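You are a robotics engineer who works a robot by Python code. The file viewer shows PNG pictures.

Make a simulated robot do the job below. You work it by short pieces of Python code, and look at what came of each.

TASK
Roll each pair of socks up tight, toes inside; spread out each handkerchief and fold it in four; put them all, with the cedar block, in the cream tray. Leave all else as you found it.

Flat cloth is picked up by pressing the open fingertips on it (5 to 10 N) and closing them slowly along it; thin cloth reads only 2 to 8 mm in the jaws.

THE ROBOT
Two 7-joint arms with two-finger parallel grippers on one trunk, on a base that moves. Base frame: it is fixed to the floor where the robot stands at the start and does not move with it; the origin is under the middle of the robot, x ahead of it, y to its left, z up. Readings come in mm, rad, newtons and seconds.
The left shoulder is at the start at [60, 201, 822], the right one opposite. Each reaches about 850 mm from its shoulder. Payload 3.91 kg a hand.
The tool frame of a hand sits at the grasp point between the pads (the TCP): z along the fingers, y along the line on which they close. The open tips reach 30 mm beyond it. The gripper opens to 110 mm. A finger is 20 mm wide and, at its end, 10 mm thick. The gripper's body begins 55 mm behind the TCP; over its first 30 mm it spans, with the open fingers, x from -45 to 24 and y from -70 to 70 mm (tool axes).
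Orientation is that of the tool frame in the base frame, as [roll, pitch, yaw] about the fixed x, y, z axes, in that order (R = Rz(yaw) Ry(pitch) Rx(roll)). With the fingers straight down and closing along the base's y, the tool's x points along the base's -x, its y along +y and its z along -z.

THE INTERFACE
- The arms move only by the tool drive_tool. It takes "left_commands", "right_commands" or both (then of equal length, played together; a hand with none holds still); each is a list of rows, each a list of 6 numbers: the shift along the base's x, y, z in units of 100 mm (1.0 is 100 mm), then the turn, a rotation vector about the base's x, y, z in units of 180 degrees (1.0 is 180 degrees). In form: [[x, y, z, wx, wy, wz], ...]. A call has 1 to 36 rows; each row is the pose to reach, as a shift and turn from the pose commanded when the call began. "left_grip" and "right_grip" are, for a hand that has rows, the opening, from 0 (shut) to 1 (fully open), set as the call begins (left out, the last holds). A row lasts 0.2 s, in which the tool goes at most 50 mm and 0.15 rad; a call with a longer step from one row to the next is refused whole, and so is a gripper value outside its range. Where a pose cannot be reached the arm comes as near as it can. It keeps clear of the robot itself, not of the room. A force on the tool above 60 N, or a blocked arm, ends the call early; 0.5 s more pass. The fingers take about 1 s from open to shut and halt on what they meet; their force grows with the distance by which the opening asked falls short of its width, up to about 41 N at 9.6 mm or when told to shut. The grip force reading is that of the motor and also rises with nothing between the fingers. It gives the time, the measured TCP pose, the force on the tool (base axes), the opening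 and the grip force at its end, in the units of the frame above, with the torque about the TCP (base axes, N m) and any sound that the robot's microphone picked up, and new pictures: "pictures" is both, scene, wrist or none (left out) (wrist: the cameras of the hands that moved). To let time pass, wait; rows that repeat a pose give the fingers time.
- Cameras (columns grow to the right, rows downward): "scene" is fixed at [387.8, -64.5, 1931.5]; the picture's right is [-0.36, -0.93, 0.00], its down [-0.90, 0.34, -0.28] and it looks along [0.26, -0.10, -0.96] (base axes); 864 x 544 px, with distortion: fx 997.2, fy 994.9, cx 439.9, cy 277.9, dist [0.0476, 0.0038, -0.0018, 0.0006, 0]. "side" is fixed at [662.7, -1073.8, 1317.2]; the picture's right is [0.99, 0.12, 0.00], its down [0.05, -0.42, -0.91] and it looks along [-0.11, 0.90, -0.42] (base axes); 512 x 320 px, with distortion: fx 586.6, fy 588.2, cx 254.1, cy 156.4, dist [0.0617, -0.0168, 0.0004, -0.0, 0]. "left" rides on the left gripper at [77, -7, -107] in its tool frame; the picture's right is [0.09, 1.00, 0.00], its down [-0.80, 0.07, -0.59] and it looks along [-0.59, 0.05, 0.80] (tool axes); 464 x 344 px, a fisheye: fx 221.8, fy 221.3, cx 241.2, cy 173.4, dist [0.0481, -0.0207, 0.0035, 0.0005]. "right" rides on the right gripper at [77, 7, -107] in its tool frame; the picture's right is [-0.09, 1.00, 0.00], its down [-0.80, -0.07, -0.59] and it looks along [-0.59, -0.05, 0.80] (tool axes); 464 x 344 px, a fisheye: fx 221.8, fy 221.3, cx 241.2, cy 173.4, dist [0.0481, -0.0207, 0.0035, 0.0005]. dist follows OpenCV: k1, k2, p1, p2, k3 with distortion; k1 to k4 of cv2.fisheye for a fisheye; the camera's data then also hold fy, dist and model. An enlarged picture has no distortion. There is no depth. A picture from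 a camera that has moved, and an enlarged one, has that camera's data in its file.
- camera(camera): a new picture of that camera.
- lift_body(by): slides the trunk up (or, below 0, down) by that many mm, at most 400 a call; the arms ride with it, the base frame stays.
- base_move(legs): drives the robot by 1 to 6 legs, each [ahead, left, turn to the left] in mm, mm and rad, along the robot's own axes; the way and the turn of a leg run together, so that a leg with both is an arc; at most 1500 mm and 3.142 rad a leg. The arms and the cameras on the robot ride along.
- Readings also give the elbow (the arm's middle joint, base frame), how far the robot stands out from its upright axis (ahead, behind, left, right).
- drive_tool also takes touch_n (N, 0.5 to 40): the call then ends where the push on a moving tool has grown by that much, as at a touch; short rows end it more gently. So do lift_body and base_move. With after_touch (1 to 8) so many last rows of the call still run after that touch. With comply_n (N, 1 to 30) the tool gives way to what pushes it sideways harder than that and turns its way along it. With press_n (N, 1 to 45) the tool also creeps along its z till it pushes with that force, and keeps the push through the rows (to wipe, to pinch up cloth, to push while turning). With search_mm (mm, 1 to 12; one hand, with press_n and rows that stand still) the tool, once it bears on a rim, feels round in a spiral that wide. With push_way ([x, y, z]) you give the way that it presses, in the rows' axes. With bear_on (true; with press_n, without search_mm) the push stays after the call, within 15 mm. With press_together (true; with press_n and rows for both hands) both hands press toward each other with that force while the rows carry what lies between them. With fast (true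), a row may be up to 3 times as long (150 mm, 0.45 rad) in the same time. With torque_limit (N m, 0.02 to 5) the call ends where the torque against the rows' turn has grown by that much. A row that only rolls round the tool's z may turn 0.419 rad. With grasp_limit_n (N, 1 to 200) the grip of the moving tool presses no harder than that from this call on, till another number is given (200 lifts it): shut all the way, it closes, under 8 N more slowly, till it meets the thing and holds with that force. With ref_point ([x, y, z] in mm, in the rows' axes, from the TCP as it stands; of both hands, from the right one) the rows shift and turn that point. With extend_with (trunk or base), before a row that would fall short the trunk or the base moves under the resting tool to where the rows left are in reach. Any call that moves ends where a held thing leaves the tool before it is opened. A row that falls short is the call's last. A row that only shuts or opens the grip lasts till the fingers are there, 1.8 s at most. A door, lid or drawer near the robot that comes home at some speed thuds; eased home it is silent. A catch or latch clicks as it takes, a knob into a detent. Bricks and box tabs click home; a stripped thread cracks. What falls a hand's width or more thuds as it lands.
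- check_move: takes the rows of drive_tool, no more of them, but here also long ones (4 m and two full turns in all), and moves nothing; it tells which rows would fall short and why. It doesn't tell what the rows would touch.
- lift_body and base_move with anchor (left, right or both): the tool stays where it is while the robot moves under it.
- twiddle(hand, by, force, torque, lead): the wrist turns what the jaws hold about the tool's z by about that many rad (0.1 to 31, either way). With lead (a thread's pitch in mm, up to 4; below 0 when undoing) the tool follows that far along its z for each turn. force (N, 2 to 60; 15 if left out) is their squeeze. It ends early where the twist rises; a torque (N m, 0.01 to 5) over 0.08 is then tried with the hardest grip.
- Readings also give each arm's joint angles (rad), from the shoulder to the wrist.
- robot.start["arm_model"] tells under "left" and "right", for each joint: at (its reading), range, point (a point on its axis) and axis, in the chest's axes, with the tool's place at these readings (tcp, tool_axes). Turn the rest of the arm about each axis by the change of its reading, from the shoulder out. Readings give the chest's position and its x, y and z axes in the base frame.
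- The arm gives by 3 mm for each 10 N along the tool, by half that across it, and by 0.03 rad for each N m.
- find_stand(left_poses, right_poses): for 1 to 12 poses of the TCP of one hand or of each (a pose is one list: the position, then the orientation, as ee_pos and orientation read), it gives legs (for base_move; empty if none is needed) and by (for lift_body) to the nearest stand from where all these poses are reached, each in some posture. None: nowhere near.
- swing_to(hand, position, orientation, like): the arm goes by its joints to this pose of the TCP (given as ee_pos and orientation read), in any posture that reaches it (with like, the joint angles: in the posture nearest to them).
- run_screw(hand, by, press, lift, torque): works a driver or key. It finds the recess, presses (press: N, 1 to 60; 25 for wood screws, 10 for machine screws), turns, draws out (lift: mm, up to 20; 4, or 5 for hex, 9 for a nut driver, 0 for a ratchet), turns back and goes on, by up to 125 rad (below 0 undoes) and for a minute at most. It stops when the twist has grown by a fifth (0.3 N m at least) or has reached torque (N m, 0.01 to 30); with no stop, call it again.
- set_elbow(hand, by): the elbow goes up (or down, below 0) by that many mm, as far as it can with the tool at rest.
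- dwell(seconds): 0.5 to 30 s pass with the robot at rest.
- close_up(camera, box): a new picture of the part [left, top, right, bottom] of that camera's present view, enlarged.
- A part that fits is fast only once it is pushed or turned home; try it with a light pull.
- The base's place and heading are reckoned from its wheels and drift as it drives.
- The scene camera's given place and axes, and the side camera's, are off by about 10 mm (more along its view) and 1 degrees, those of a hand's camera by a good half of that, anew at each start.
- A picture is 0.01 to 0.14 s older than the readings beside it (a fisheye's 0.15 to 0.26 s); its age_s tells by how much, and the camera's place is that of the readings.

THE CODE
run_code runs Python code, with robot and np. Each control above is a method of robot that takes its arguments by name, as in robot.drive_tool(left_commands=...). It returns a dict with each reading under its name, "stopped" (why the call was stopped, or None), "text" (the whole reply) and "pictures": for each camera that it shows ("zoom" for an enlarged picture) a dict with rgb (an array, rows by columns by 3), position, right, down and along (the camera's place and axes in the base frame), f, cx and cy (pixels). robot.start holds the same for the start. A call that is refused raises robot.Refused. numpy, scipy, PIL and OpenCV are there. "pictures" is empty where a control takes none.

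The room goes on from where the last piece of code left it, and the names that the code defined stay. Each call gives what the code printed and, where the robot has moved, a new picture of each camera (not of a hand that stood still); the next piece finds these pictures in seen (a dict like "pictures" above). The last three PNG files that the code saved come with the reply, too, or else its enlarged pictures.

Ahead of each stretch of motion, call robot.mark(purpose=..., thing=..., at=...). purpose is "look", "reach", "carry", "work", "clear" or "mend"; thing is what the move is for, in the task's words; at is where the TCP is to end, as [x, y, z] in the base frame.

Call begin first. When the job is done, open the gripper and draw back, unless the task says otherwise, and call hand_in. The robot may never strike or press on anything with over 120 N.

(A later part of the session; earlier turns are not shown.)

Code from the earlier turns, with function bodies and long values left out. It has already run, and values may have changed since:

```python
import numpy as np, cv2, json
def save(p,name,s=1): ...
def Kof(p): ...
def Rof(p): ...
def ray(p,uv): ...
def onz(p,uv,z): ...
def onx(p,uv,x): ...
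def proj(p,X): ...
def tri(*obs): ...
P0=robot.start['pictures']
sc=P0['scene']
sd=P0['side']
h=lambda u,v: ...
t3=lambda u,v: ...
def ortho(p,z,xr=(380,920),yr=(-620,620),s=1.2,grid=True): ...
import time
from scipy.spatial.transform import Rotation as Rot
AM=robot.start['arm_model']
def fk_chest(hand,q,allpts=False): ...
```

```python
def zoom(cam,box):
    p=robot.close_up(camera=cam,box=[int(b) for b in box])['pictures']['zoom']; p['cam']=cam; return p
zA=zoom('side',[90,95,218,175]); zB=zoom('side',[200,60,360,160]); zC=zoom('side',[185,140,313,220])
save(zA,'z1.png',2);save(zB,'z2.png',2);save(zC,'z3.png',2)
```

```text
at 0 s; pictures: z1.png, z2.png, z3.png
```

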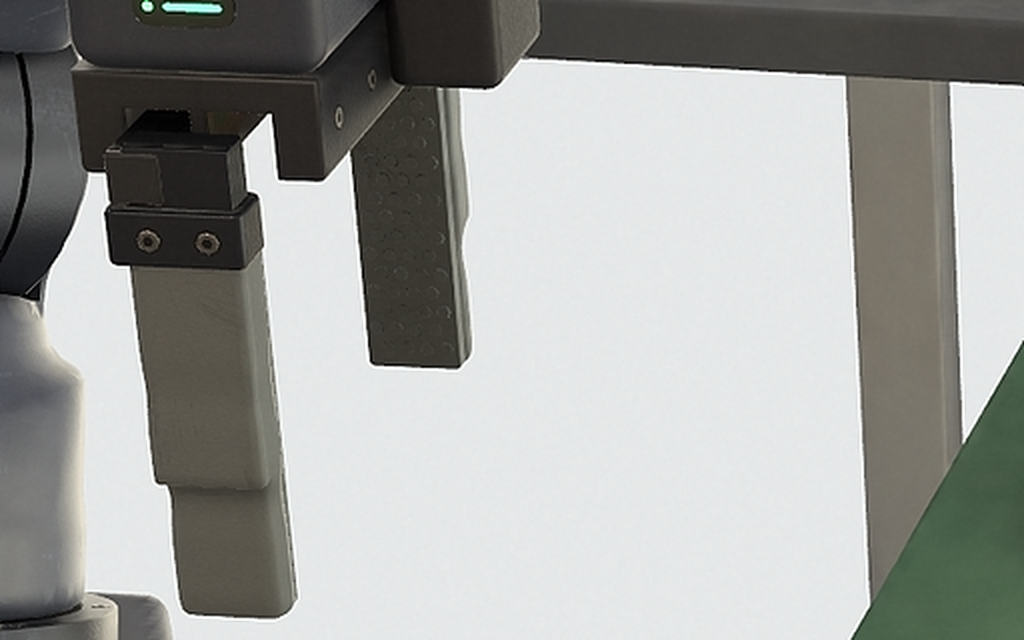

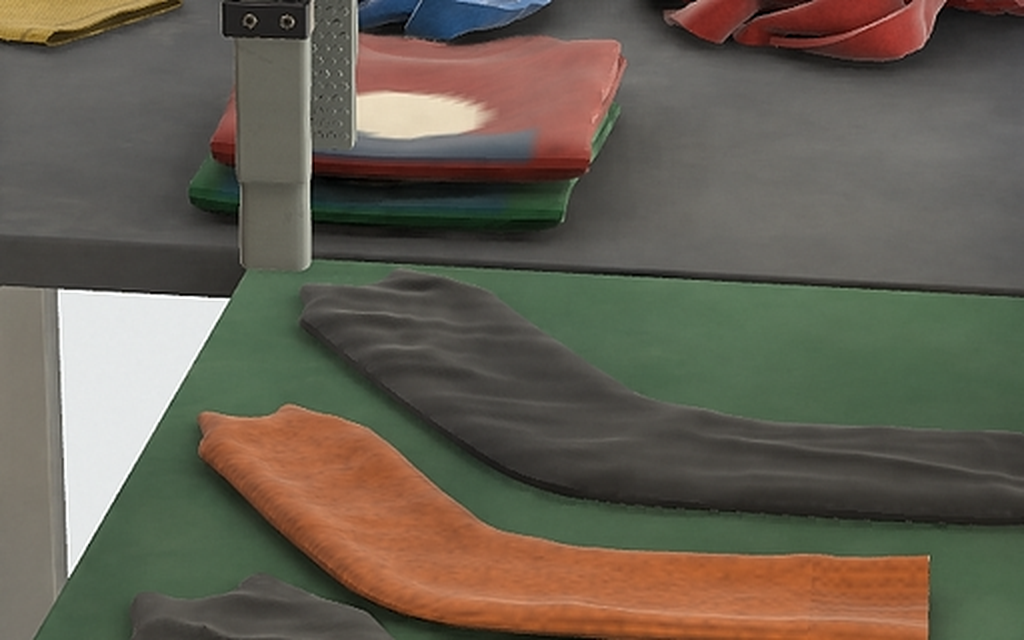

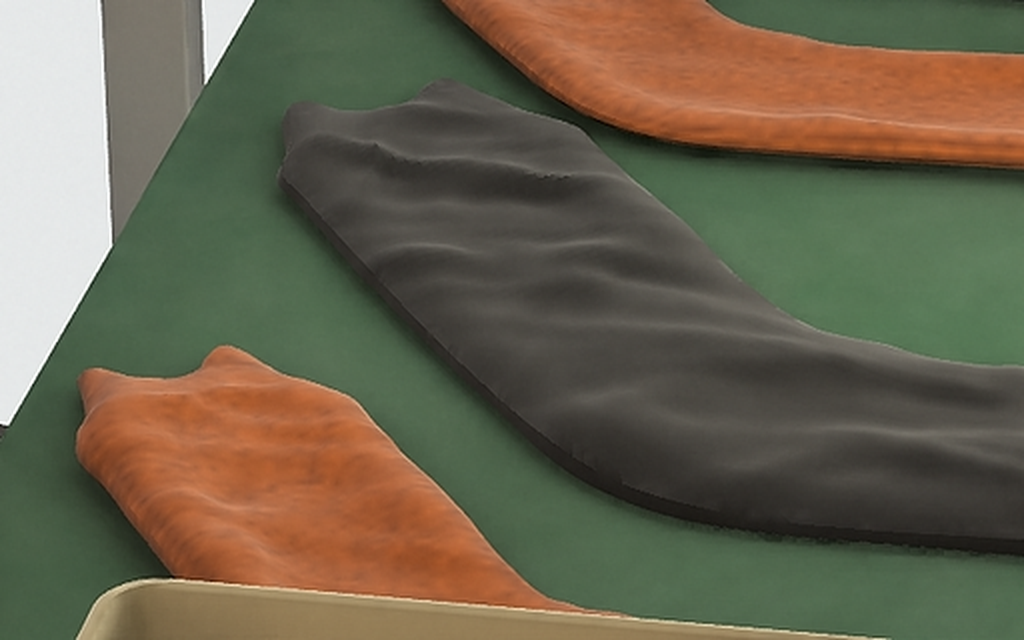

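```python
from scipy.optimize import least_squares
CAL={c:np.zeros(6) for c in ('scene','side','left','right')}
def fix(p,cam=None,c=None):
    cam=cam or p['cam']; c=CAL[cam] if c is None else c
    R=Rof(p); u,_,vt=np.linalg.svd(R); R=u@vt
    q=dict(p); q['position']=np.array(p['position'],float)+R.T@c[:3]
    R2=Rot.from_rotvec(c[3:]).as_matrix()@R
    q['right'],q['down'],q['along']=R2; return q
for k in P0: P0[k]['cam']=k
L0,R0=P0['left'],P0['right']
OBS=[] # (picture, uv, name or xyz, sigma px)
def ob(p,uv,X,s=1,sig=0.7): OBS.append((p,(np.array(uv,float)+.5)/s-.5,X,sig))
ob(zA,(232,614),[363.4,-323,928.9],2,2); ob(zA,(414,365),[363.4,-203,928.9],2,2)
ob(zB,(275,269),[512.9,-31.4,943.2],2,2); ob(zB,(350,149),[522.9,88.6,943.2],2,2)
ob(zC,(224,350),'o2a',2,2.5);ob(zC,(84,372),'o2b',2,2.5);ob(L0,(552,117),'o2a',3);ob(L0,(509,49),'o2b',3);ob(R0,(1101,410),'o2a',3);ob(R0,(1080,361),'o2b',3);ob(sc,(810,988),'o2a',2,1);ob(sc,(864,1030),'o2b',2,1)
ob(zC,(440,85),'b2a',2,3);ob(zC,(295,106),'b2b',2,3);ob(L0,(925,215),'b2a',3);ob(L0,(886,129),'b2b',3);ob(R0,(1294,442),'b2a',3);ob(R0,(1288,397),'b2b',3)
ob(zB,(291,408),'o1a',2,2);ob(zB,(202,414),'o1b',2,2);ob(L0,(1207,269),'o1a',3);ob(L0,(1203,205),'o1b',3)
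ob(sc,(343,662),'o1L',2,1);ob(zB,(929,559),'o1L',2,3);ob(L0,(866,614),'o1L',3);ob(sc,(452,631),'o1R',2,1);ob(sd,(1036,484),'o1R',3,1);ob(L0,(770,600),'o1R',3)
ob(sc,(884,498),'o2L',2,1);ob(R0,(1210,686),'o2L',3)
ob(sc,(984,466),'o2R',2,1);ob(L0,(283,547),'o2R',3,1)
ob(sc,(1677,801),'tFR',2,1);ob(R0,(217,384),'tFR',3,1)
ob(sc,(745,416),'b2R',2,1);ob(sd,(1153,634),'b2R',3,1);ob(sc,(618,455),'b2L',2,1);ob(sd,(1147,571),'b2L',3,1)
ob(sc,(210,571),'b1R',2,1);ob(sd,(1140,425),'b1R',3,1);ob(sc,(72,611),'b1L',2,1);ob(sd,(1137,384),'b1L',3,1)
ob(sc,(970,178),'yel',2,1);ob(sd,(1260,522),'yel',3,1)
ob(L0,(487,389),[502.9,33.6-55,943.2],3,1.5);ob(L0,(494,455),[522.9,33.6-55,943.2],3,1.5);ob(L0,(955,428),[502.9,33.6+55,943.2],3,1.5);ob(L0,(937,490),[522.9,33.6+55,943.2],3,1.5)
ob(R0,(478,423),[353.4,-258-55,928.9],3,1.5);ob(R0,(496,485),[373.4,-258-55,928.9],3,1.5);ob(R0,(926,383),[353.4,-258+55,928.9],3,1.5);ob(R0,(922,447),[373.4,-258+55,928.9],3,1.5)
ZP={n:('T',5,2.5) for n in ('o2a','o2b','b2a','b2b','o1a','o1b','o1L','o1R','o2L','o2R','b2R','b2L','b1R','b1L')}; ZP['tFR']=('T',0,1)
ZT_prior=[778,30]
def bundle(verbose=True):
    cams=list(CAL); names=sorted({o[2] for o in OBS if isinstance(o[2],str)})
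    X0=[tri(*[(fix(o[0]),o[1]) for o in OBS if isinstance(o[2],str) and o[2]==n])[0] for n in names]
    x0=np.r_[np.concatenate([CAL[c] for c in cams]),ZT_prior[0],np.ravel(X0)]
    def res(x,split=False):
        C={c:x[6*i:6*i+6] for i,c in enumerate(cams)}; zt=x[24]; X=dict(zip(names,x[25:].reshape(-1,3))); r=[]
        for p,uv,n,s in OBS: r+=list((proj(fix(p,c=C[p['cam']]),X[n] if isinstance(n,str) else n)-uv)/s)
        if split: return np.array(r).reshape(-1,2),C,zt,X
        for c in cams:
            k=1 if c in('scene','side') else .55
            r+=list(C[c][:3]/(np.array([7,7,12])*k))+list(C[c][3:]/(0.012*k))
        for n,(t,dz,s) in ZP.items(): r.append((X[n][2]-zt-dz)/s)
        r.append((zt-ZT_prior[0])/ZT_prior[1])
        return np.array(r)
    s=least_squares(res,x0,loss='soft_l1',x_scale='jac')
    r,C,zt,X=res(s.x,True)
    for c in cams: CAL[c]=C[c]; print(c,C[c][:3].round(1),np.degrees(C[c][3:]).round(2))
    print('table z',zt,'rms',r.std())
    if verbose:
        for n in X: print(n,X[n].round(1))
        for o,ri in zip(OBS,r):
            if np.abs(ri).max()>2: print('big',o[0]['cam'],o[2],ri.round(1))
    return X
X=bundle()
```

```text
scene [ 1.6  6.2 10.8] [0.9  0.23 0.54]
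side [  1.6   2.2 -23.2] [-0.15  0.21 -0.41]
left [1.5 0.2 2.8] [-0.07 -0.02  0.07]
right [ 3.7  2.4 -7.4] [ 0.29 -0.55 -0.55]
table z 767.0788301600876 rms 16.80313268861254
b1L [807.9 286.4 772.7]
b1R [804.2 204.8 771.8]
b2L [789.9 -44.1 772.6]
b2R [ 787.4 -124.3  771.7]
b2a [481.1 123.7 769.8]
b2b [444.6  98.2 772.5]
o1L [722.8 145.5 777. ]
o1R [719.9  81.7 773. ]
o1a [472.9 288.8 770.5]
o1b [440.1 271.8 772.4]
o2L [ 708.1 -184.2  770.4]
o2R [ 707.1 -248.6  772.7]
o2a [451.9 -46.9 770.7]
o2b [420.4 -67.  772.3]
tFR [ 381.  -549.7  767.2]
yel [ 818.2 -275.7  926.4]
big right o2L [-171.2   16. ]
at 0 s; pictures: none, as the robot has not moved
```

```python
OBS[:]=[o for o in OBS if not(isinstance(o[2],str) and o[2]=='o2L')]; ZP.pop('o2L')
ob(R0,(1210,686),'o1L',3)
X=bundle()
ZT=768
a=ortho(fix(sc),ZT+5,yr=(-600,500),xr=(350,900),s=1.4);b=ortho(fix(L0),ZT+5,yr=(-600,500),xr=(350,900),s=1.4);c=ortho(fix(sd),ZT+5,yr=(-600,500),xr=(350,900),s=1.4)
save(a,'o1.png');save(b,'o2.png');save(c,'o3.png')
```

```text
scene [2.2 8.3 8. ] [0.76 0.22 0.51]
side [  2.7   1.5 -25.4] [-0.11  0.25 -0.41]
left [1.6 0.2 2.3] [-0.07  0.02  0.06]
right [ 3.9  3.3 -6.7] [-0.03 -0.52 -0.52]
table z 766.7529369004516 rms 0.4274016910970315
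b1L [808.9 286.6 772.4]
b1R [805.1 204.8 771.5]
b2L [790.7 -44.7 772.4]
b2R [ 788.1 -125.2  771.6]
b2a [480.9 124.  768.8]
b2b [444.3  98.3 771.8]
o1L [723.2 145.3 777.2]
o1R [720.5  81.5 772.6]
o1a [472.8 289.3 770.1]
o1b [440.  272.2 771.9]
o2R [ 707.6 -249.8  772.3]
o2a [451.6 -47.2 770.2]
o2b [420.1 -67.3 771.9]
tFR [ 380.5 -551.1  766.7]
yel [ 818.7 -276.9  926.8]
at 0 s; pictures: o1.png, o2.png, o3.png
```

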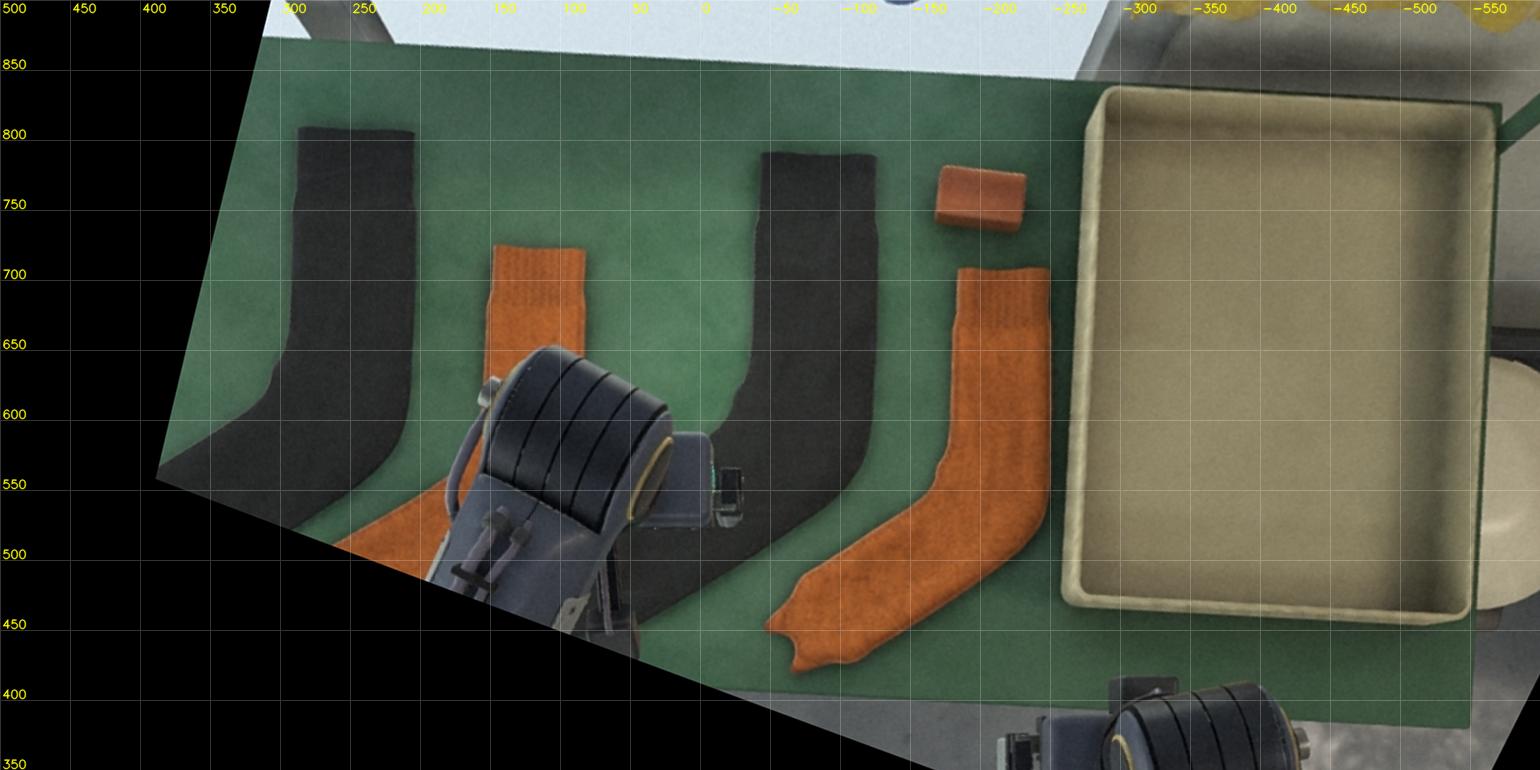

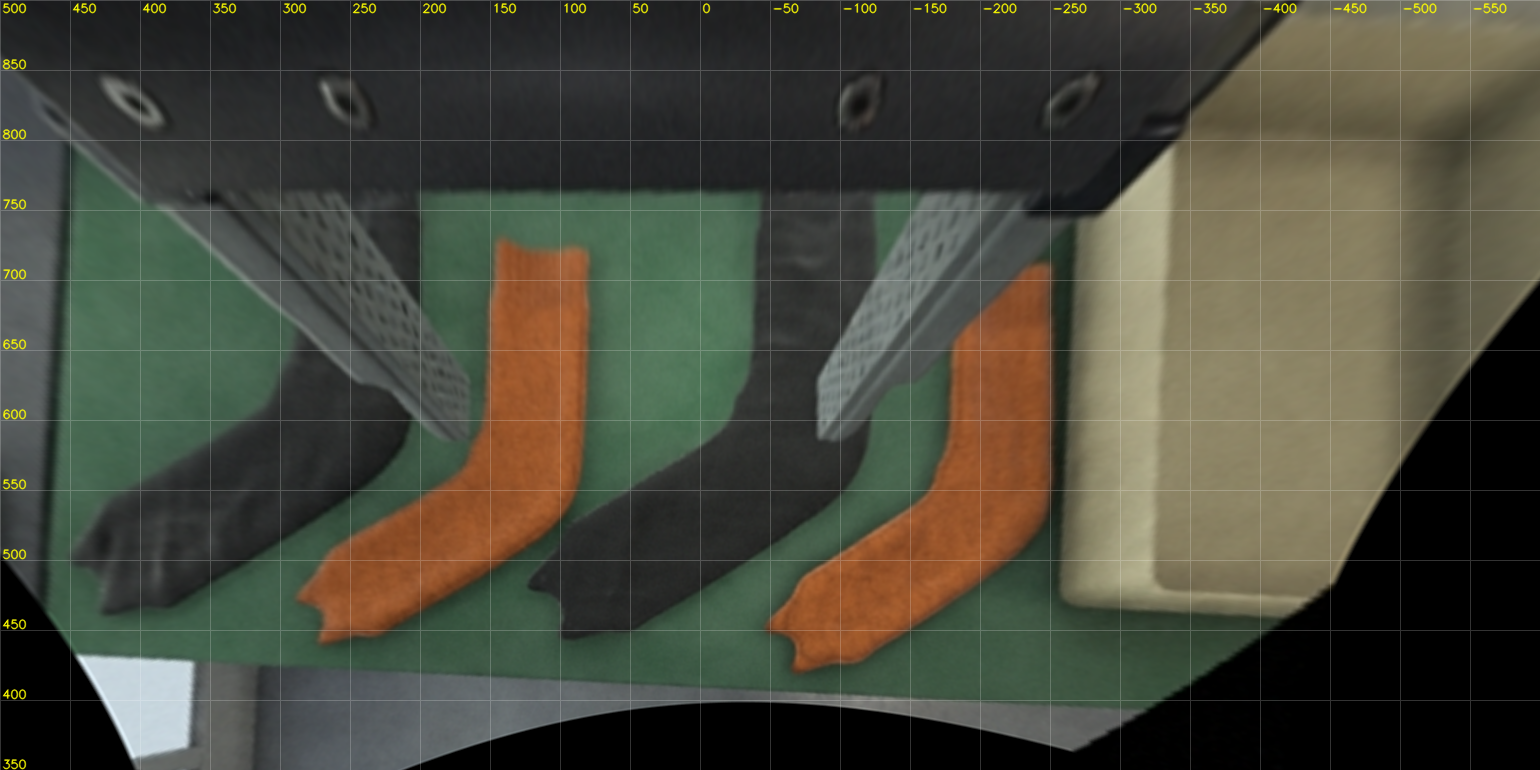

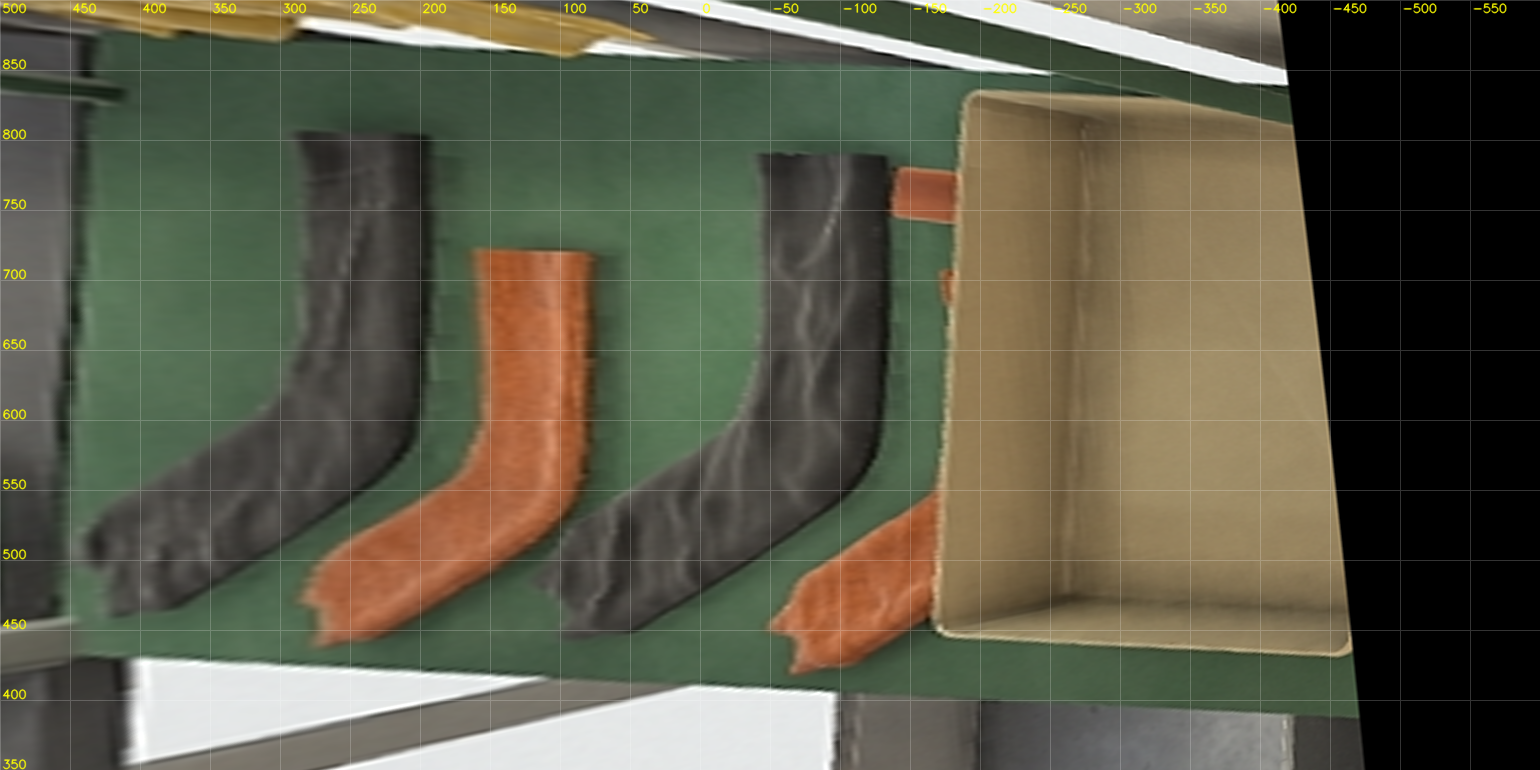

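```python
SC=fix(sc);SD=fix(sd)
# rail: left post foot/top in side view
print('post foot',onz(SD,t3(1155,329),767).round(0))
# rail line in scene: centre line points
railpx=[h(70,242),h(228,199),h(825,35),h(940,5)]
for z in (1050,1075,1100,1125): print(z,onz(SC,railpx,z).round(0).tolist())
# right post top in side view
for y in (-520,-540,-560): 
    d=ray(SD,[t3(1362,226),t3(1410,228),t3(1385,238)]);o=SD['position'];print(y,(o+d*((y-o[1])/d[:,1])[:,None]).round(0).tolist())
print('tray',tri((SC,h(1150,822)),(SD,t3(594,643))),tri((SC,h(968,257)),(SD,t3(1248,695))))
for z in (825,832): print(onz(SC,[h(1150,828),h(964,255),h(1395,133),h(1617,680)],z).round(0).tolist())
print('block',tri((SC,h(824,398)),(SD,t3(1141,643))),onz(SC,[h(824,398),h(918,376),h(930,423),h(835,447)],790).round(0))
z=zoom('side',[380,0,500,180]);save(z,'z1.png',2)
z=zoom('scene',[440,0,760,120]);save(z,'z2.png',1.5)
z=zoom('scene',[0,70,200,250]);save(z,'z3.png',1.2)
```

```text
post foot [835. 436. 767.]
1050 [[880.0, 158.0, 1050.0], [876.0, 83.0, 1050.0], [860.0, -212.0, 1050.0], [856.0, -270.0, 1050.0]]
1075 [[866.0, 151.0, 1075.0], [862.0, 79.0, 1075.0], [847.0, -207.0, 1075.0], [843.0, -264.0, 1075.0]]
1100 [[851.0, 145.0, 1100.0], [848.0, 74.0, 1100.0], [833.0, -203.0, 1100.0], [829.0, -258.0, 1100.0]]
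1125 [[837.0, 139.0, 1125.0], [834.0, 70.0, 1125.0], [819.0, -199.0, 1125.0], [815.0, -252.0, 1125.0]]
-520 [[793.0, -520.0, 1154.0], [808.0, -520.0, 1153.0], [801.0, -520.0, 1150.0]]
-540 [[789.0, -540.0, 1160.0], [804.0, -540.0, 1159.0], [797.0, -540.0, 1156.0]]
-560 [[785.0, -560.0, 1166.0], [799.0, -560.0, 1165.0], [792.0, -560.0, 1162.0]]
tray (array([ 467.3, -254.1,  820.7]), [1.6, 1.6]) (array([ 819.2, -279.3,  825.5]), [2.3, 2.3])
[[466.0, -252.0, 825.0], [819.0, -278.0, 825.0], [802.0, -548.0, 825.0], [453.0, -526.0, 825.0]]
[[465.0, -251.0, 832.0], [816.0, -276.0, 832.0], [800.0, -545.0, 832.0], [452.0, -523.0, 832.0]]
block (array([ 775.9, -172.3,  791.8]), [1.0, 1.0]) [[ 775. -172.  790.]
 [ 769. -230.  790.]
 [ 738. -227.  790.]
 [ 744. -168.  790.]]
at 0 s; pictures: z1.png, z2.png, z3.png
```

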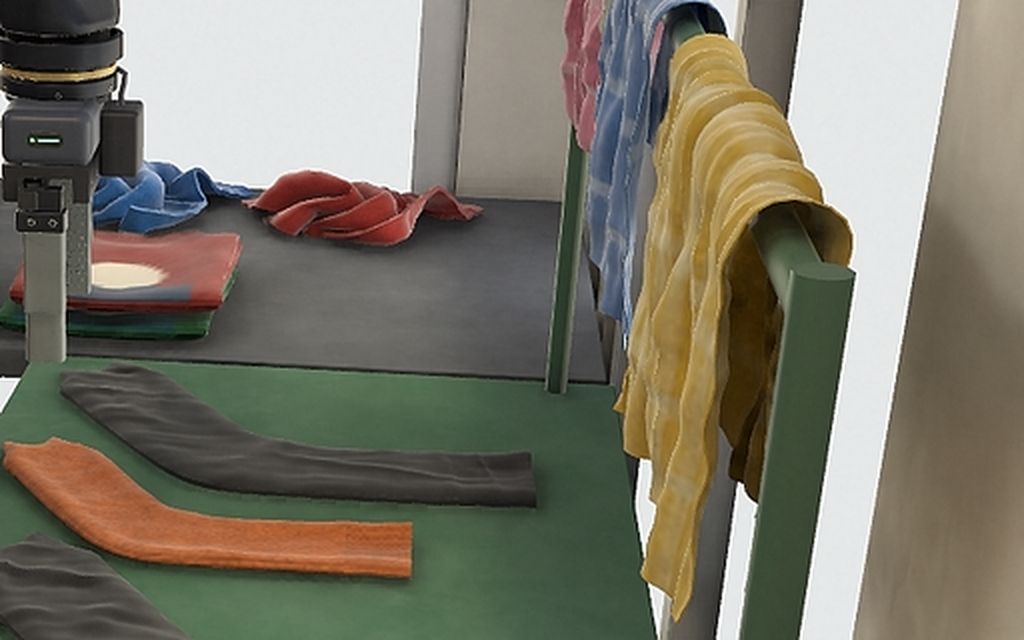

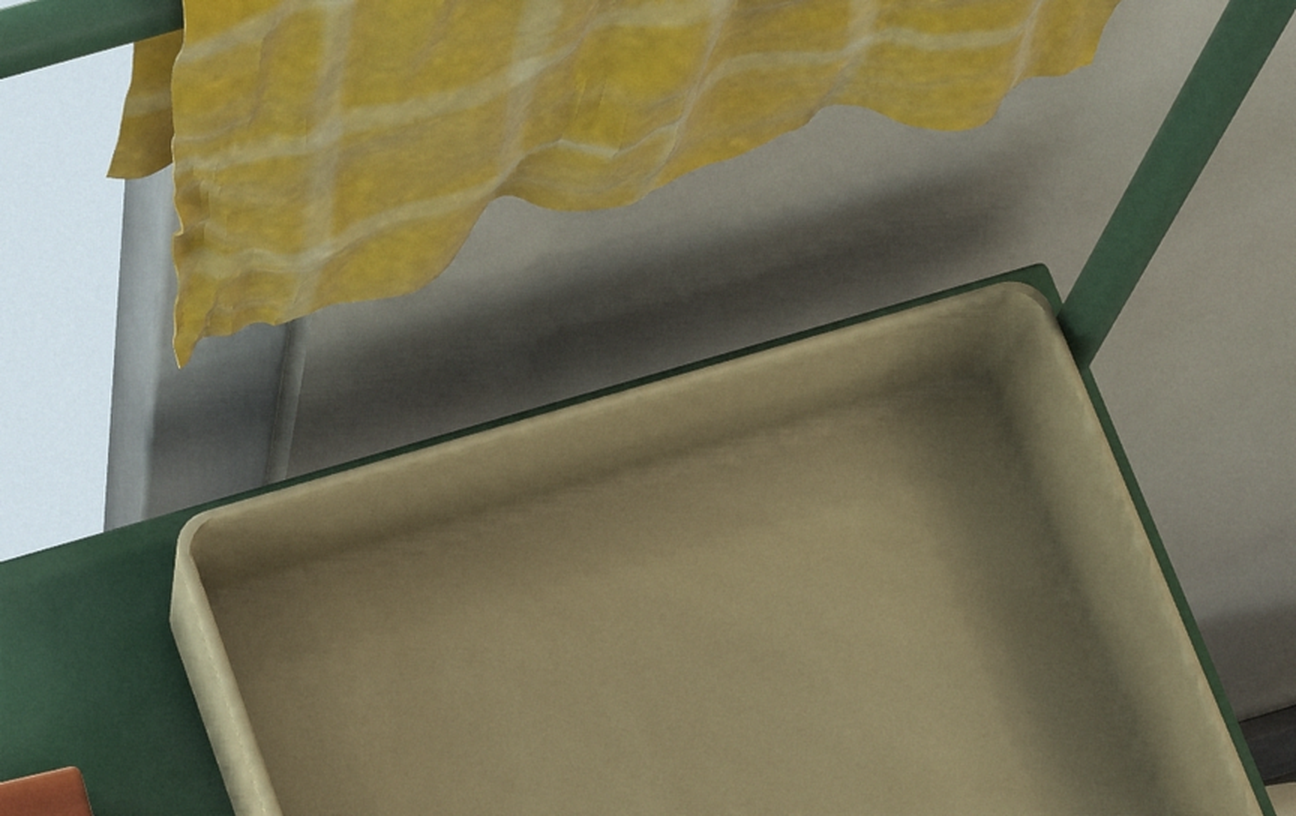

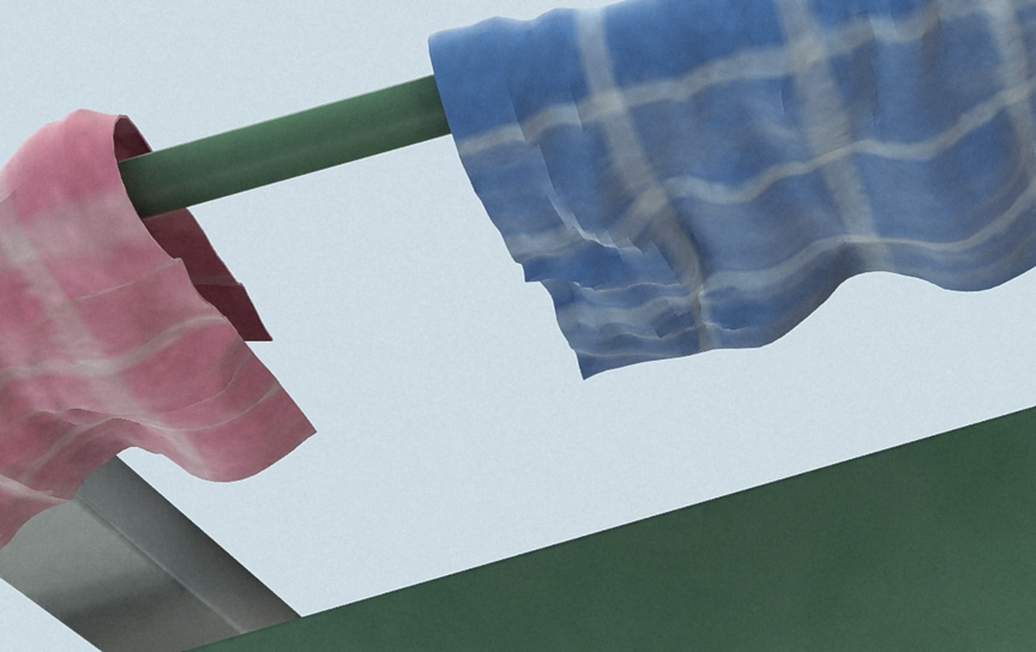

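```python
from scipy.interpolate import PchipInterpolator
OBS[:]=[o for o in OBS if not(isinstance(o[2],str) and o[2]=='yel')]
S=dict(robot.start)
def upd(r):
    for k,v in r.items():
        if k not in('pictures',): S[k]=v
    return r
def pose(hd): return np.array(S[hd+'_ee_pos'],float),Rot.from_euler('xyz',S[hd+'_orientation']).as_matrix()
def unit(v): v=np.array(v,float); return v/np.linalg.norm(v)
def Rzx(z,x):
    z=unit(z); x=np.array(x,float); x=unit(x-z*(x@z)); return np.c_[x,np.cross(z,x),z]
def rot(axis,deg): return Rot.from_rotvec(unit(axis)*np.radians(deg)).as_matrix()
RD=np.diag([-1.,1,-1])
def down(yaw): return rot([0,0,1],yaw)@RD
def eul(R): return Rot.from_matrix(R).as_euler('xyz').tolist()
def rep(r=None):
    s='t=%.1f stop=%s'%(S['clock'],S.get('stopped'))
    for hd in('left','right'):
        p,R=pose(hd)
        s+='\n %s p=%s z=%s x=%s F=%s open=%.1f gf=%.1f q=%s'%(hd[0].upper(),p.round(1).tolist(),R[:,2].round(2).tolist(),R[:,0].round(2).tolist(),np.round(S[hd+'_ft_force'],1).tolist(),S[hd+'_opening'],S[hd+'_gripper_force'],np.round(S[hd+'_joint angles'],2).tolist())
    print(s)
def mkrows(W,v=200,w=0.6,hold=0,tmin=0.2,maxrows=36):
    # W: {hand:[(pos,R),...]} synchronised way points; v mm/s, w rad/s (mean)
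    K=len(next(iter(W.values()))); P={};Q={};P0_={}
    for hd,wp in W.items():
        p0,R0=pose(hd); ps=[p0];Rs=[R0]
        for p,R in wp: ps.append(ps[-1] if p is None else np.array(p,float)); Rs.append(Rs[-1] if R is None else R)
        P[hd]=np.array(ps);Q[hd]=Rot.from_matrix(np.array(Rs))
    vs=np.broadcast_to(v,(K,))
    d=np.array([max([tmin]+[max(np.linalg.norm(P[hd][k+1]-P[hd][k])/vs[k],(Q[hd][k+1]*Q[hd][k].inv()).magnitude()/w) for hd in W]) for k in range(K)])
    T=np.r_[0,np.cumsum(d)]; n=max(1,int(np.ceil(T[-1]/0.2+1)))
    while True:
        u=np.arange(1,n+1)/n; a=min(0.5,2.0/n)
        s=np.where(u<a,u*u/(2*a),np.where(u>1-a,1-a-(1-u)**2/(2*a),u-a/2))/(1-a); t=s*T[-1]
        out={};ok=True
        for hd in W:
            pp=PchipInterpolator(T,P[hd])(t) if K>1 else P[hd][0]+np.outer(s,P[hd][1]-P[hd][0])
            qs=Q[hd].as_quat()
            for k in range(1,len(qs)):
                if qs[k]@qs[k-1]<0: qs[k]*=-1
            if K>1: rr=Rot.from_quat(PchipInterpolator(T,qs)(t))
            else: rr=Rot.from_rotvec(np.outer(s,(Q[hd][1]*Q[hd][0].inv()).as_rotvec()))*Q[hd][0]
            rel=rr*Q[hd][0].inv()
            al=Rot.concatenate([Rot.identity(),rel])
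            if np.linalg.norm(np.diff(np.vstack([P[hd][0],pp]),axis=0),axis=1).max()>48 or (al[1:]*al[:-1].inv()).magnitude().max()>0.146: ok=False
            rows=np.c_[(pp-P[hd][0])/100,rel.as_rotvec()/np.pi]
            out[hd]=np.vstack([rows]+[rows[-1:]]*hold)
        if ok: return out
        n+=1
def chk(L=None,R=None,**k):
    W={h_:w for h_,w in(('left',L),('right',R)) if w}
    rows=mkrows(W,**k); n=len(next(iter(rows.values())))
    idx=np.unique(np.linspace(0,n-1,min(n,36)).round().astype(int))
    r=robot.check_move(**{h_+'_commands':x[idx].tolist() for h_,x in rows.items()}); print(n,'rows:',r['text'][:900]); return r
def go(L=None,R=None,gl=None,gr=None,v=200,w=0.6,hold=0,tmin=0.2,quiet=False,**kw):
    W={h_:w_ for h_,w_ in(('left',L),('right',R)) if w_}
    rows=mkrows(W,v,w,hold,tmin); n=len(next(iter(rows.values()))); i=0; base={h_:np.zeros(6) for h_ in rows}
    m=int(np.ceil(n/np.ceil(n/36)))
    while i<n:
        a={}
        for h_,x in rows.items():
            seg=x[i:i+m]; b=base[h_]
            a[h_+'_commands']=np.c_[seg[:,:3]-b[:3],(Rot.from_rotvec(seg[:,3:]*np.pi)*Rot.from_rotvec(b[3:]*np.pi).inv()).as_rotvec()/np.pi].tolist(); base[h_]=seg[-1]
        if i==0:
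            if gl is not None: a['left_grip']=float(np.clip(gl/110,0,1))
            if gr is not None: a['right_grip']=float(np.clip(gr/110,0,1))
        r=upd(robot.drive_tool(**a,**kw)); i+=m
        if r['stopped']: break
    if not quiet: rep()
    for ln in r['text'].split('\n'):
        if any(k in ln for k in('short','sound','heard','left the')): print('!!',ln)
    return r
def still(n=1,gl=None,gr=None,hands=None,quiet=False,**kw):
    a={}
    for h_,g in(('left',gl),('right',gr)):
        if g is not None or (hands and h_ in hands):
            a[h_+'_commands']=[[0]*6]*n
            if g is not None: a[h_+'_grip']=float(np.clip(g/110,0,1))
    r=upd(robot.drive_tool(**a,**kw))
    if not quiet: rep()
    return r
def cam(c):
    p=robot.camera(camera=c)['pictures'][c]; p['cam']=c; return p
t0=time.time()
robot.mark(purpose='reach',thing='orange socks',at=[652.9,93.6,973.2])
r=upd(robot.base_move(legs=[[135,55,0]])); print(r['text'],time.time()-t0)
```

```text
clock: 1.7
left_ee_pos: [646.8, 89.4, 973.3]
left_orientation: [3.14, -0.002, -3.138]
left_ft_force: [0.3, 0.2, -0.1]
left_ft_torque: [-0.03, 0.04, 0.0]
left_opening: 109.9
left_gripper_force: 0.1
left_joint angles: [-0.571, 0.709, -0.038, 0.794, -0.283, 1.815, 0.496]
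left_elbow: [378.0, 233.0, 1104.0]
right_ee_pos: [498.0, -202.8, 958.9]
right_orientation: [3.14, -0.002, -3.14]
right_ft_force: [0.2, 0.3, 0.6]
right_ft_torque: [-0.04, 0.01, -0.01]
right_opening: 109.9
right_gripper_force: 0.0
right_joint angles: [-0.091, -0.009, 0.117, 1.569, -0.342, 1.653, 0.194]
right_elbow: [191.0, -263.0, 1140.0]
trunk travel left (down, up): [-266.0, 324.0]
robot x, y, heading: [132.4, 56.3, -0.004]
stands out: [560.0, 290.0, 300.0, 390.0]
chest position: [135.2, 54.2, 822.0]
chest axes: [[1.0, 0.0021, -0.0018], [-0.0021, 1.0, 0.0006], [0.0018, -0.0006, 1.0]] 1.7639269828796387
at 2 s; pictures: scene, right, left, side
```

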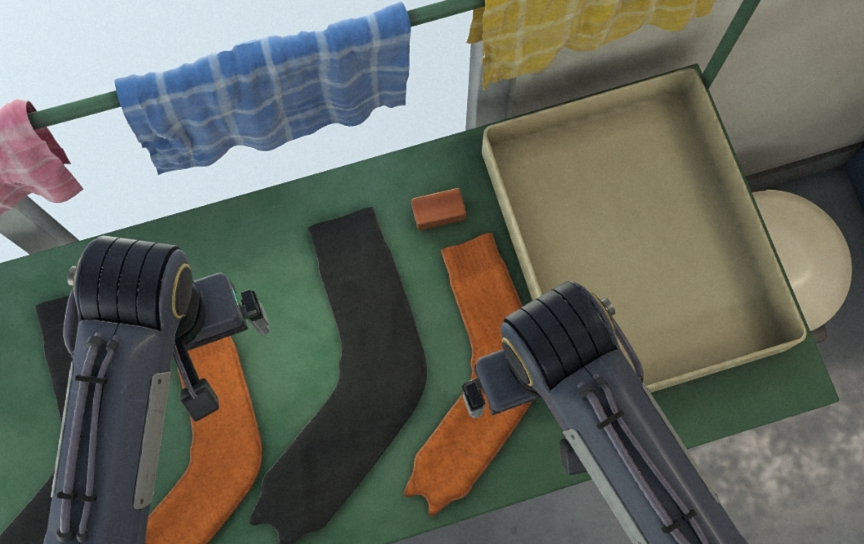

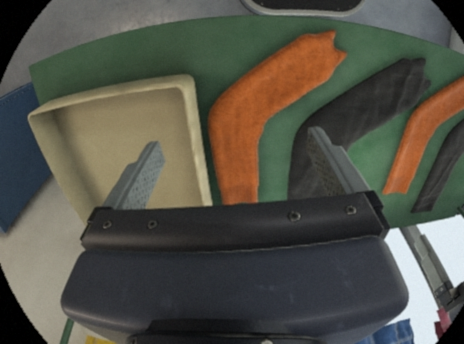

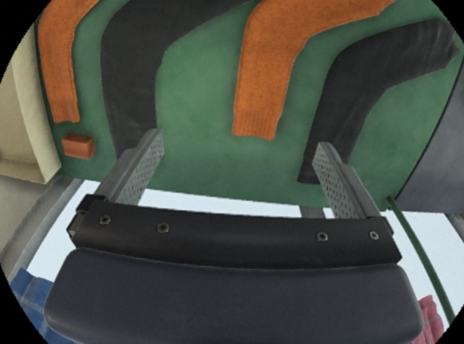

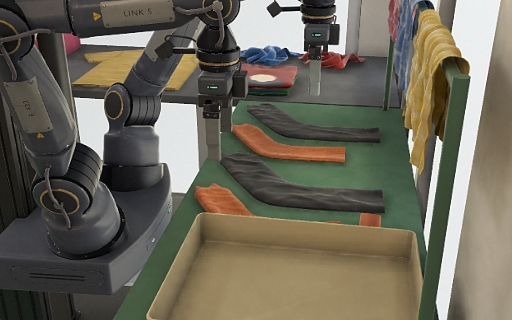

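```python
def grab():
    d={}
    for k,p in seen.items(): p=dict(p); p['cam']=k; d[k]=p
    return d
G1=grab()
def overlay(p,pts,s=3,name='ov.png'):
    im=cv2.resize(np.ascontiguousarray(p['rgb']).astype(np.uint8),None,fx=s,fy=s,interpolation=cv2.INTER_CUBIC)
    q=fix(p)
    for n,Xw in (pts.items() if isinstance(pts,dict) else enumerate(pts)):
        if (np.array(Xw)-q['position'])@q['along']<0: continue
        u,v=(proj(q,Xw)+.5)*s-.5
        if abs(u)<1e4 and abs(v)<1e4:
            cv2.circle(im,(int(round(u)),int(round(v))),3,(0,255,255),1,cv2.LINE_AA); cv2.putText(im,str(n),(int(u)+5,int(v)-4),0,.45,(255,255,0),1,cv2.LINE_AA)
    save(im,name)
overlay(G1['left'],X,name='l1.png');overlay(G1['right'],X,name='r1.png')
Ltoe=np.array([477,244.]);Rcuff=np.array([690,115.])
chk(L=[([500,235,900],down(25)),([*Ltoe,815],down(32))],R=[([600,0,930],down(60)),([*Rcuff,815],down(88))])
```

```text
15 rows: every row is in reach
at 2 s; pictures: scene, side, l1.png, r1.png
```

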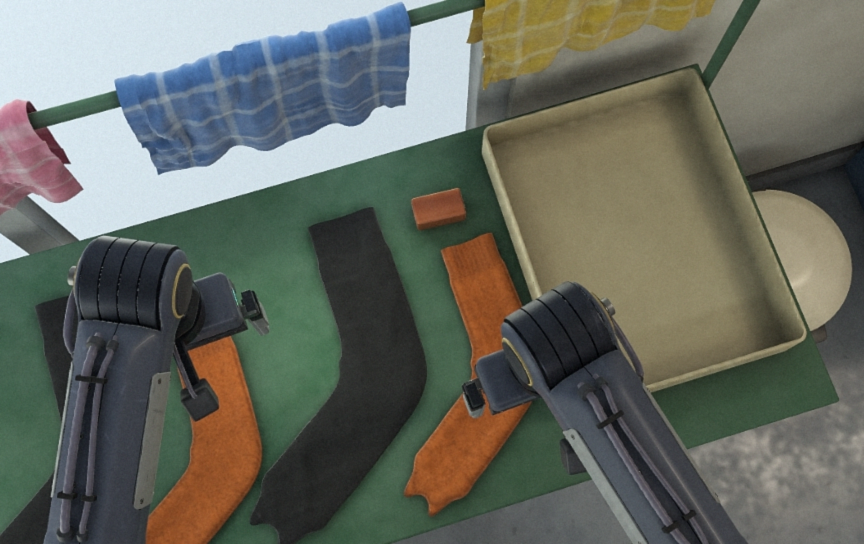

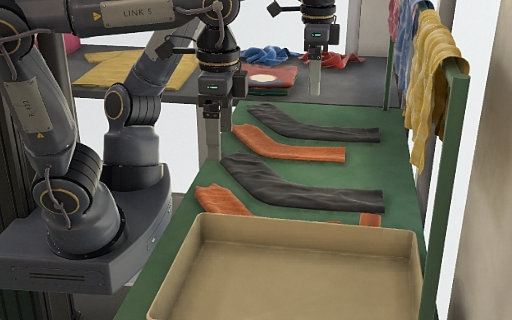

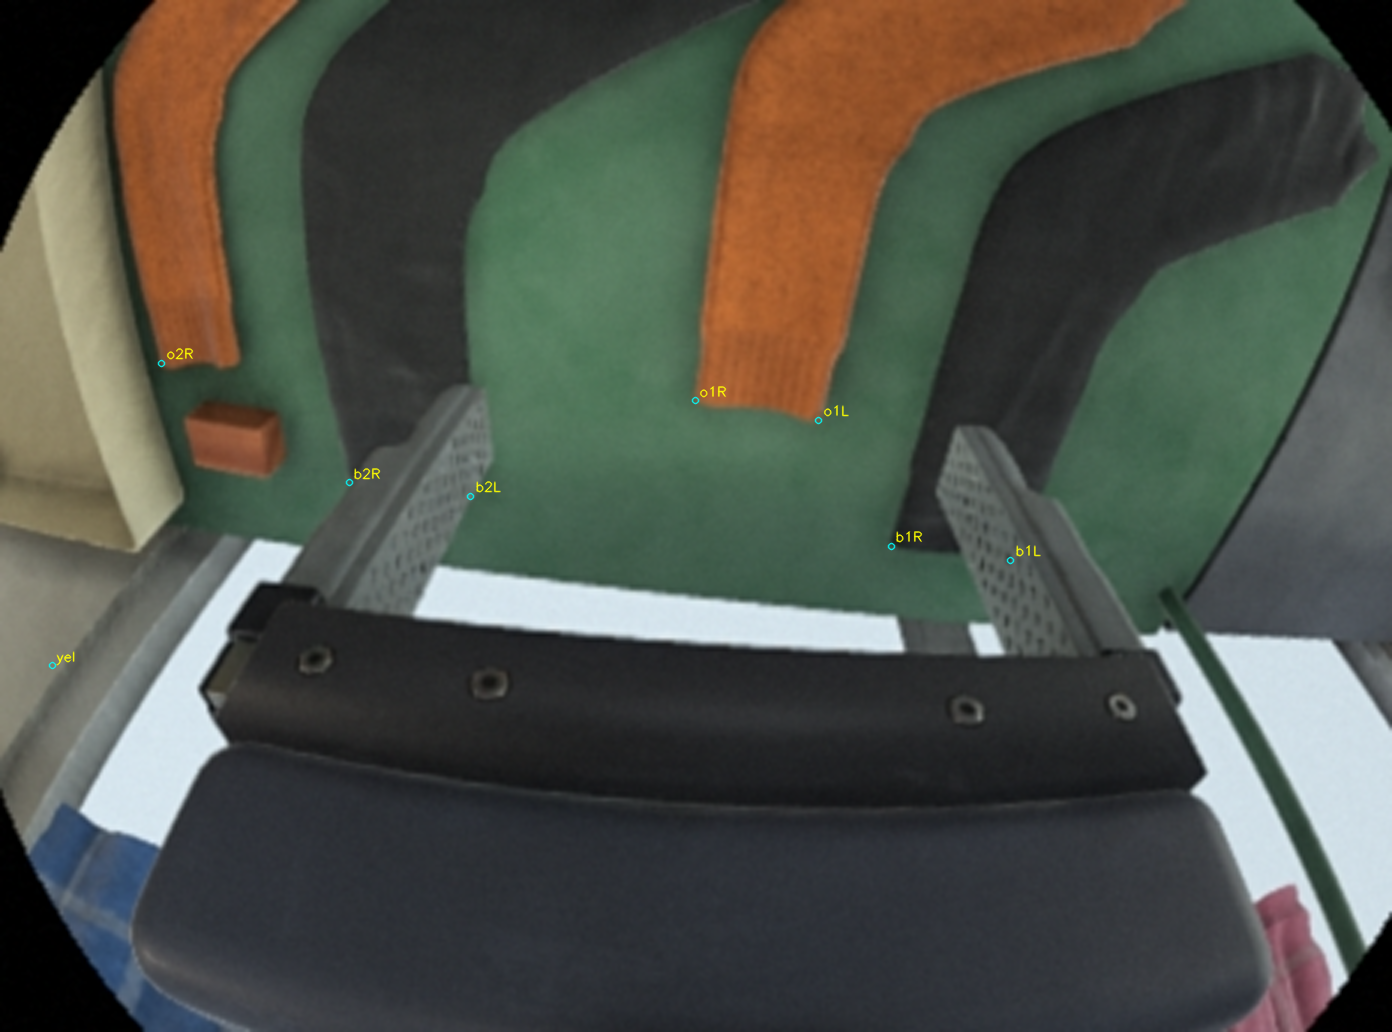

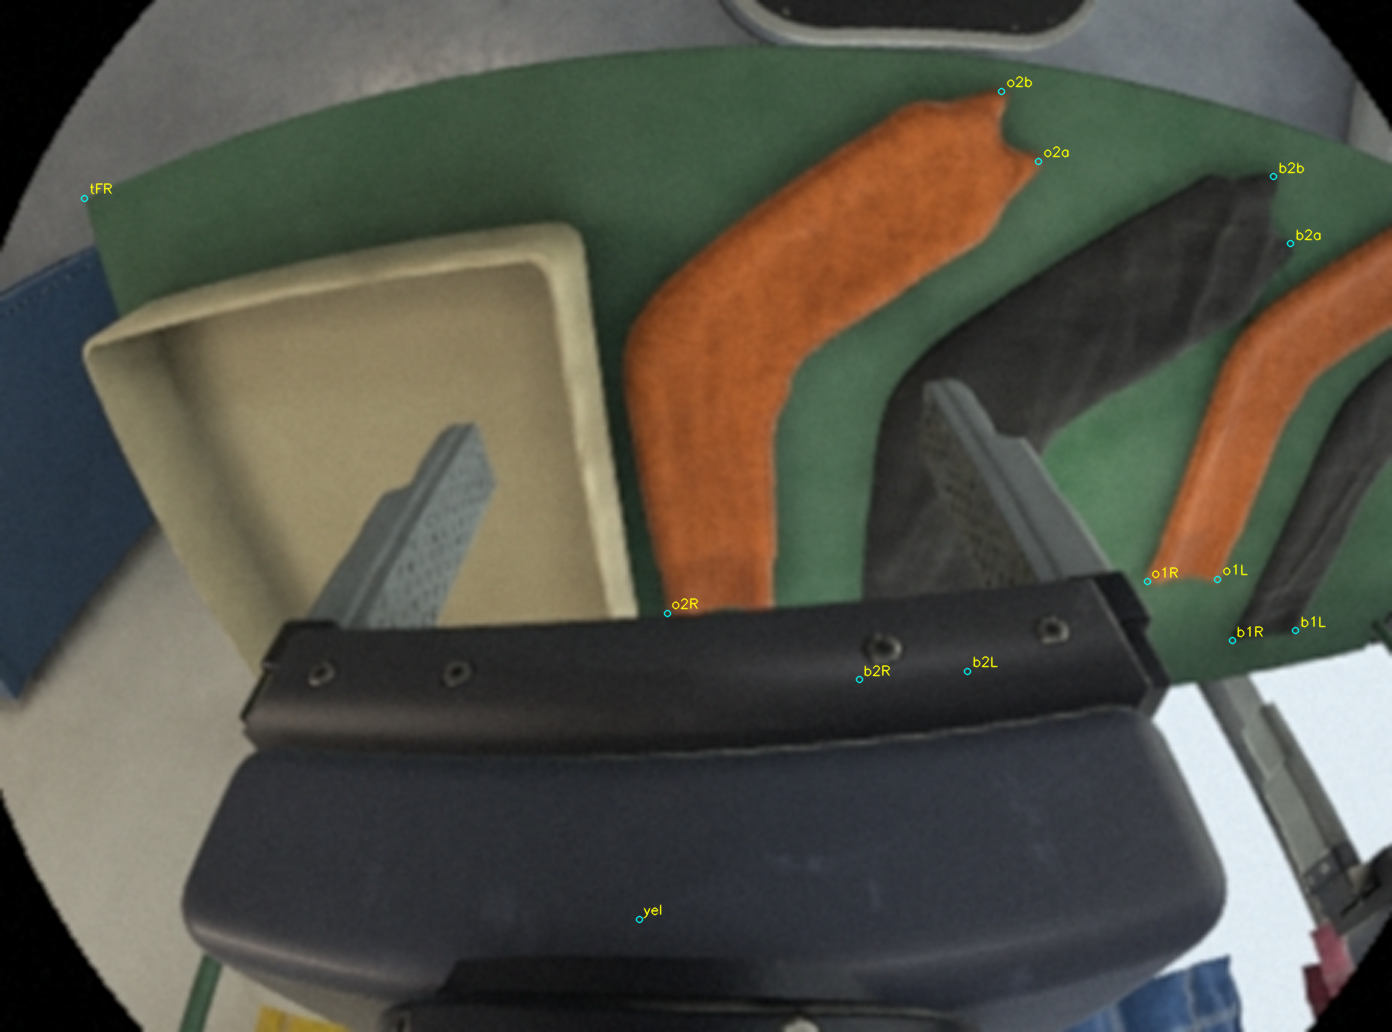

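```python
robot.mark(purpose='reach',thing='orange sock',at=[477,244,803])
t0=time.time()
r=go(L=[([500,235,900],down(25)),([*Ltoe,815],down(32))],R=[([600,0,930],down(60)),([*Rcuff,815],down(88))],gl=42,gr=38)
r=still(3,hands=('left','right'),press_n=6); print(r['text']); print(time.time()-t0)
```

```text
t=5.9 stop=None
 L p=[475.8, 244.5, 815.9] z=[-0.0, -0.0, -1.0] x=[-0.85, -0.53, 0.0] F=[0.5, 0.0, -0.2] open=42.2 gf=0.1 q=[-0.46, 0.06, -0.19, 2.02, -0.35, 1.18, 0.98]
 R p=[689.3, 116.1, 816.3] z=[-0.0, 0.0, -1.0] x=[-0.04, -1.0, -0.0] F=[0.1, 0.1, 0.4] open=37.6 gf=0.1 q=[-0.42, 1.02, 0.37, 0.84, -0.59, 1.55, -0.79]
t=7.0 stop=None
 L p=[475.7, 244.6, 810.1] z=[-0.0, -0.0, -1.0] x=[-0.85, -0.53, 0.0] F=[0.4, 0.0, -0.1] open=42.2 gf=0.0 q=[-0.46, 0.07, -0.19, 2.04, -0.35, 1.16, 0.98]
 R p=[689.0, 115.6, 808.5] z=[-0.0, 0.0, -1.0] x=[-0.04, -1.0, -0.0] F=[0.3, -0.4, 0.1] open=37.6 gf=0.0 q=[-0.41, 1.02, 0.37, 0.87, -0.59, 1.53, -0.79]
clock: 7.0
left_ee_pos: [475.7, 244.6, 810.1]
left_orientation: [3.14, -0.004, -2.588]
left_ft_force: [0.4, 0.0, -0.1]
left_mean force: [0.43, 0.0, 0.02]
left_ft_torque: [-0.01, 0.06, 0.01]
left_opening: 42.2
left_gripper_force: 0.0
left_joint angles: [-0.456, 0.072, -0.192, 2.037, -0.354, 1.155, 0.977]
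left_elbow: [215.0, 362.0, 1143.0]
right_ee_pos: [689.0, 115.6, 808.5]
right_orientation: [-3.142, 0.002, -1.607]
right_ft_force: [0.3, -0.4, 0.1]
right_mean force: [0.23, 0.13, 0.16]
right_ft_torque: [0.05, 0.03, 0.0]
right_opening: 37.6
right_gripper_force: 0.0
right_joint angles: [-0.414, 1.025, 0.37, 0.866, -0.592, 1.529, -0.787]
right_elbow: [459.0, -97.0, 1027.0]
left joints allow a turn about the tool's z of: [4.014, -1.92]
right joints allow a turn about the tool's z of: [4.189, -2.269]
trunk travel left (down, up): [-266.0, 324.0]
robot x, y, heading: [132.4, 56.3, -0.004]
stands out: [610.0, 290.0, 380.0, 290.0]
chest position: [135.4, 55.3, 822.0]
chest axes: [[1.0, 0.002, -0.0019], [-0.002, 1.0, -0.0007], [0.0019, 0.0007, 1.0]]
5.688744783401489
at 7 s; pictures: scene, right, left, side
```

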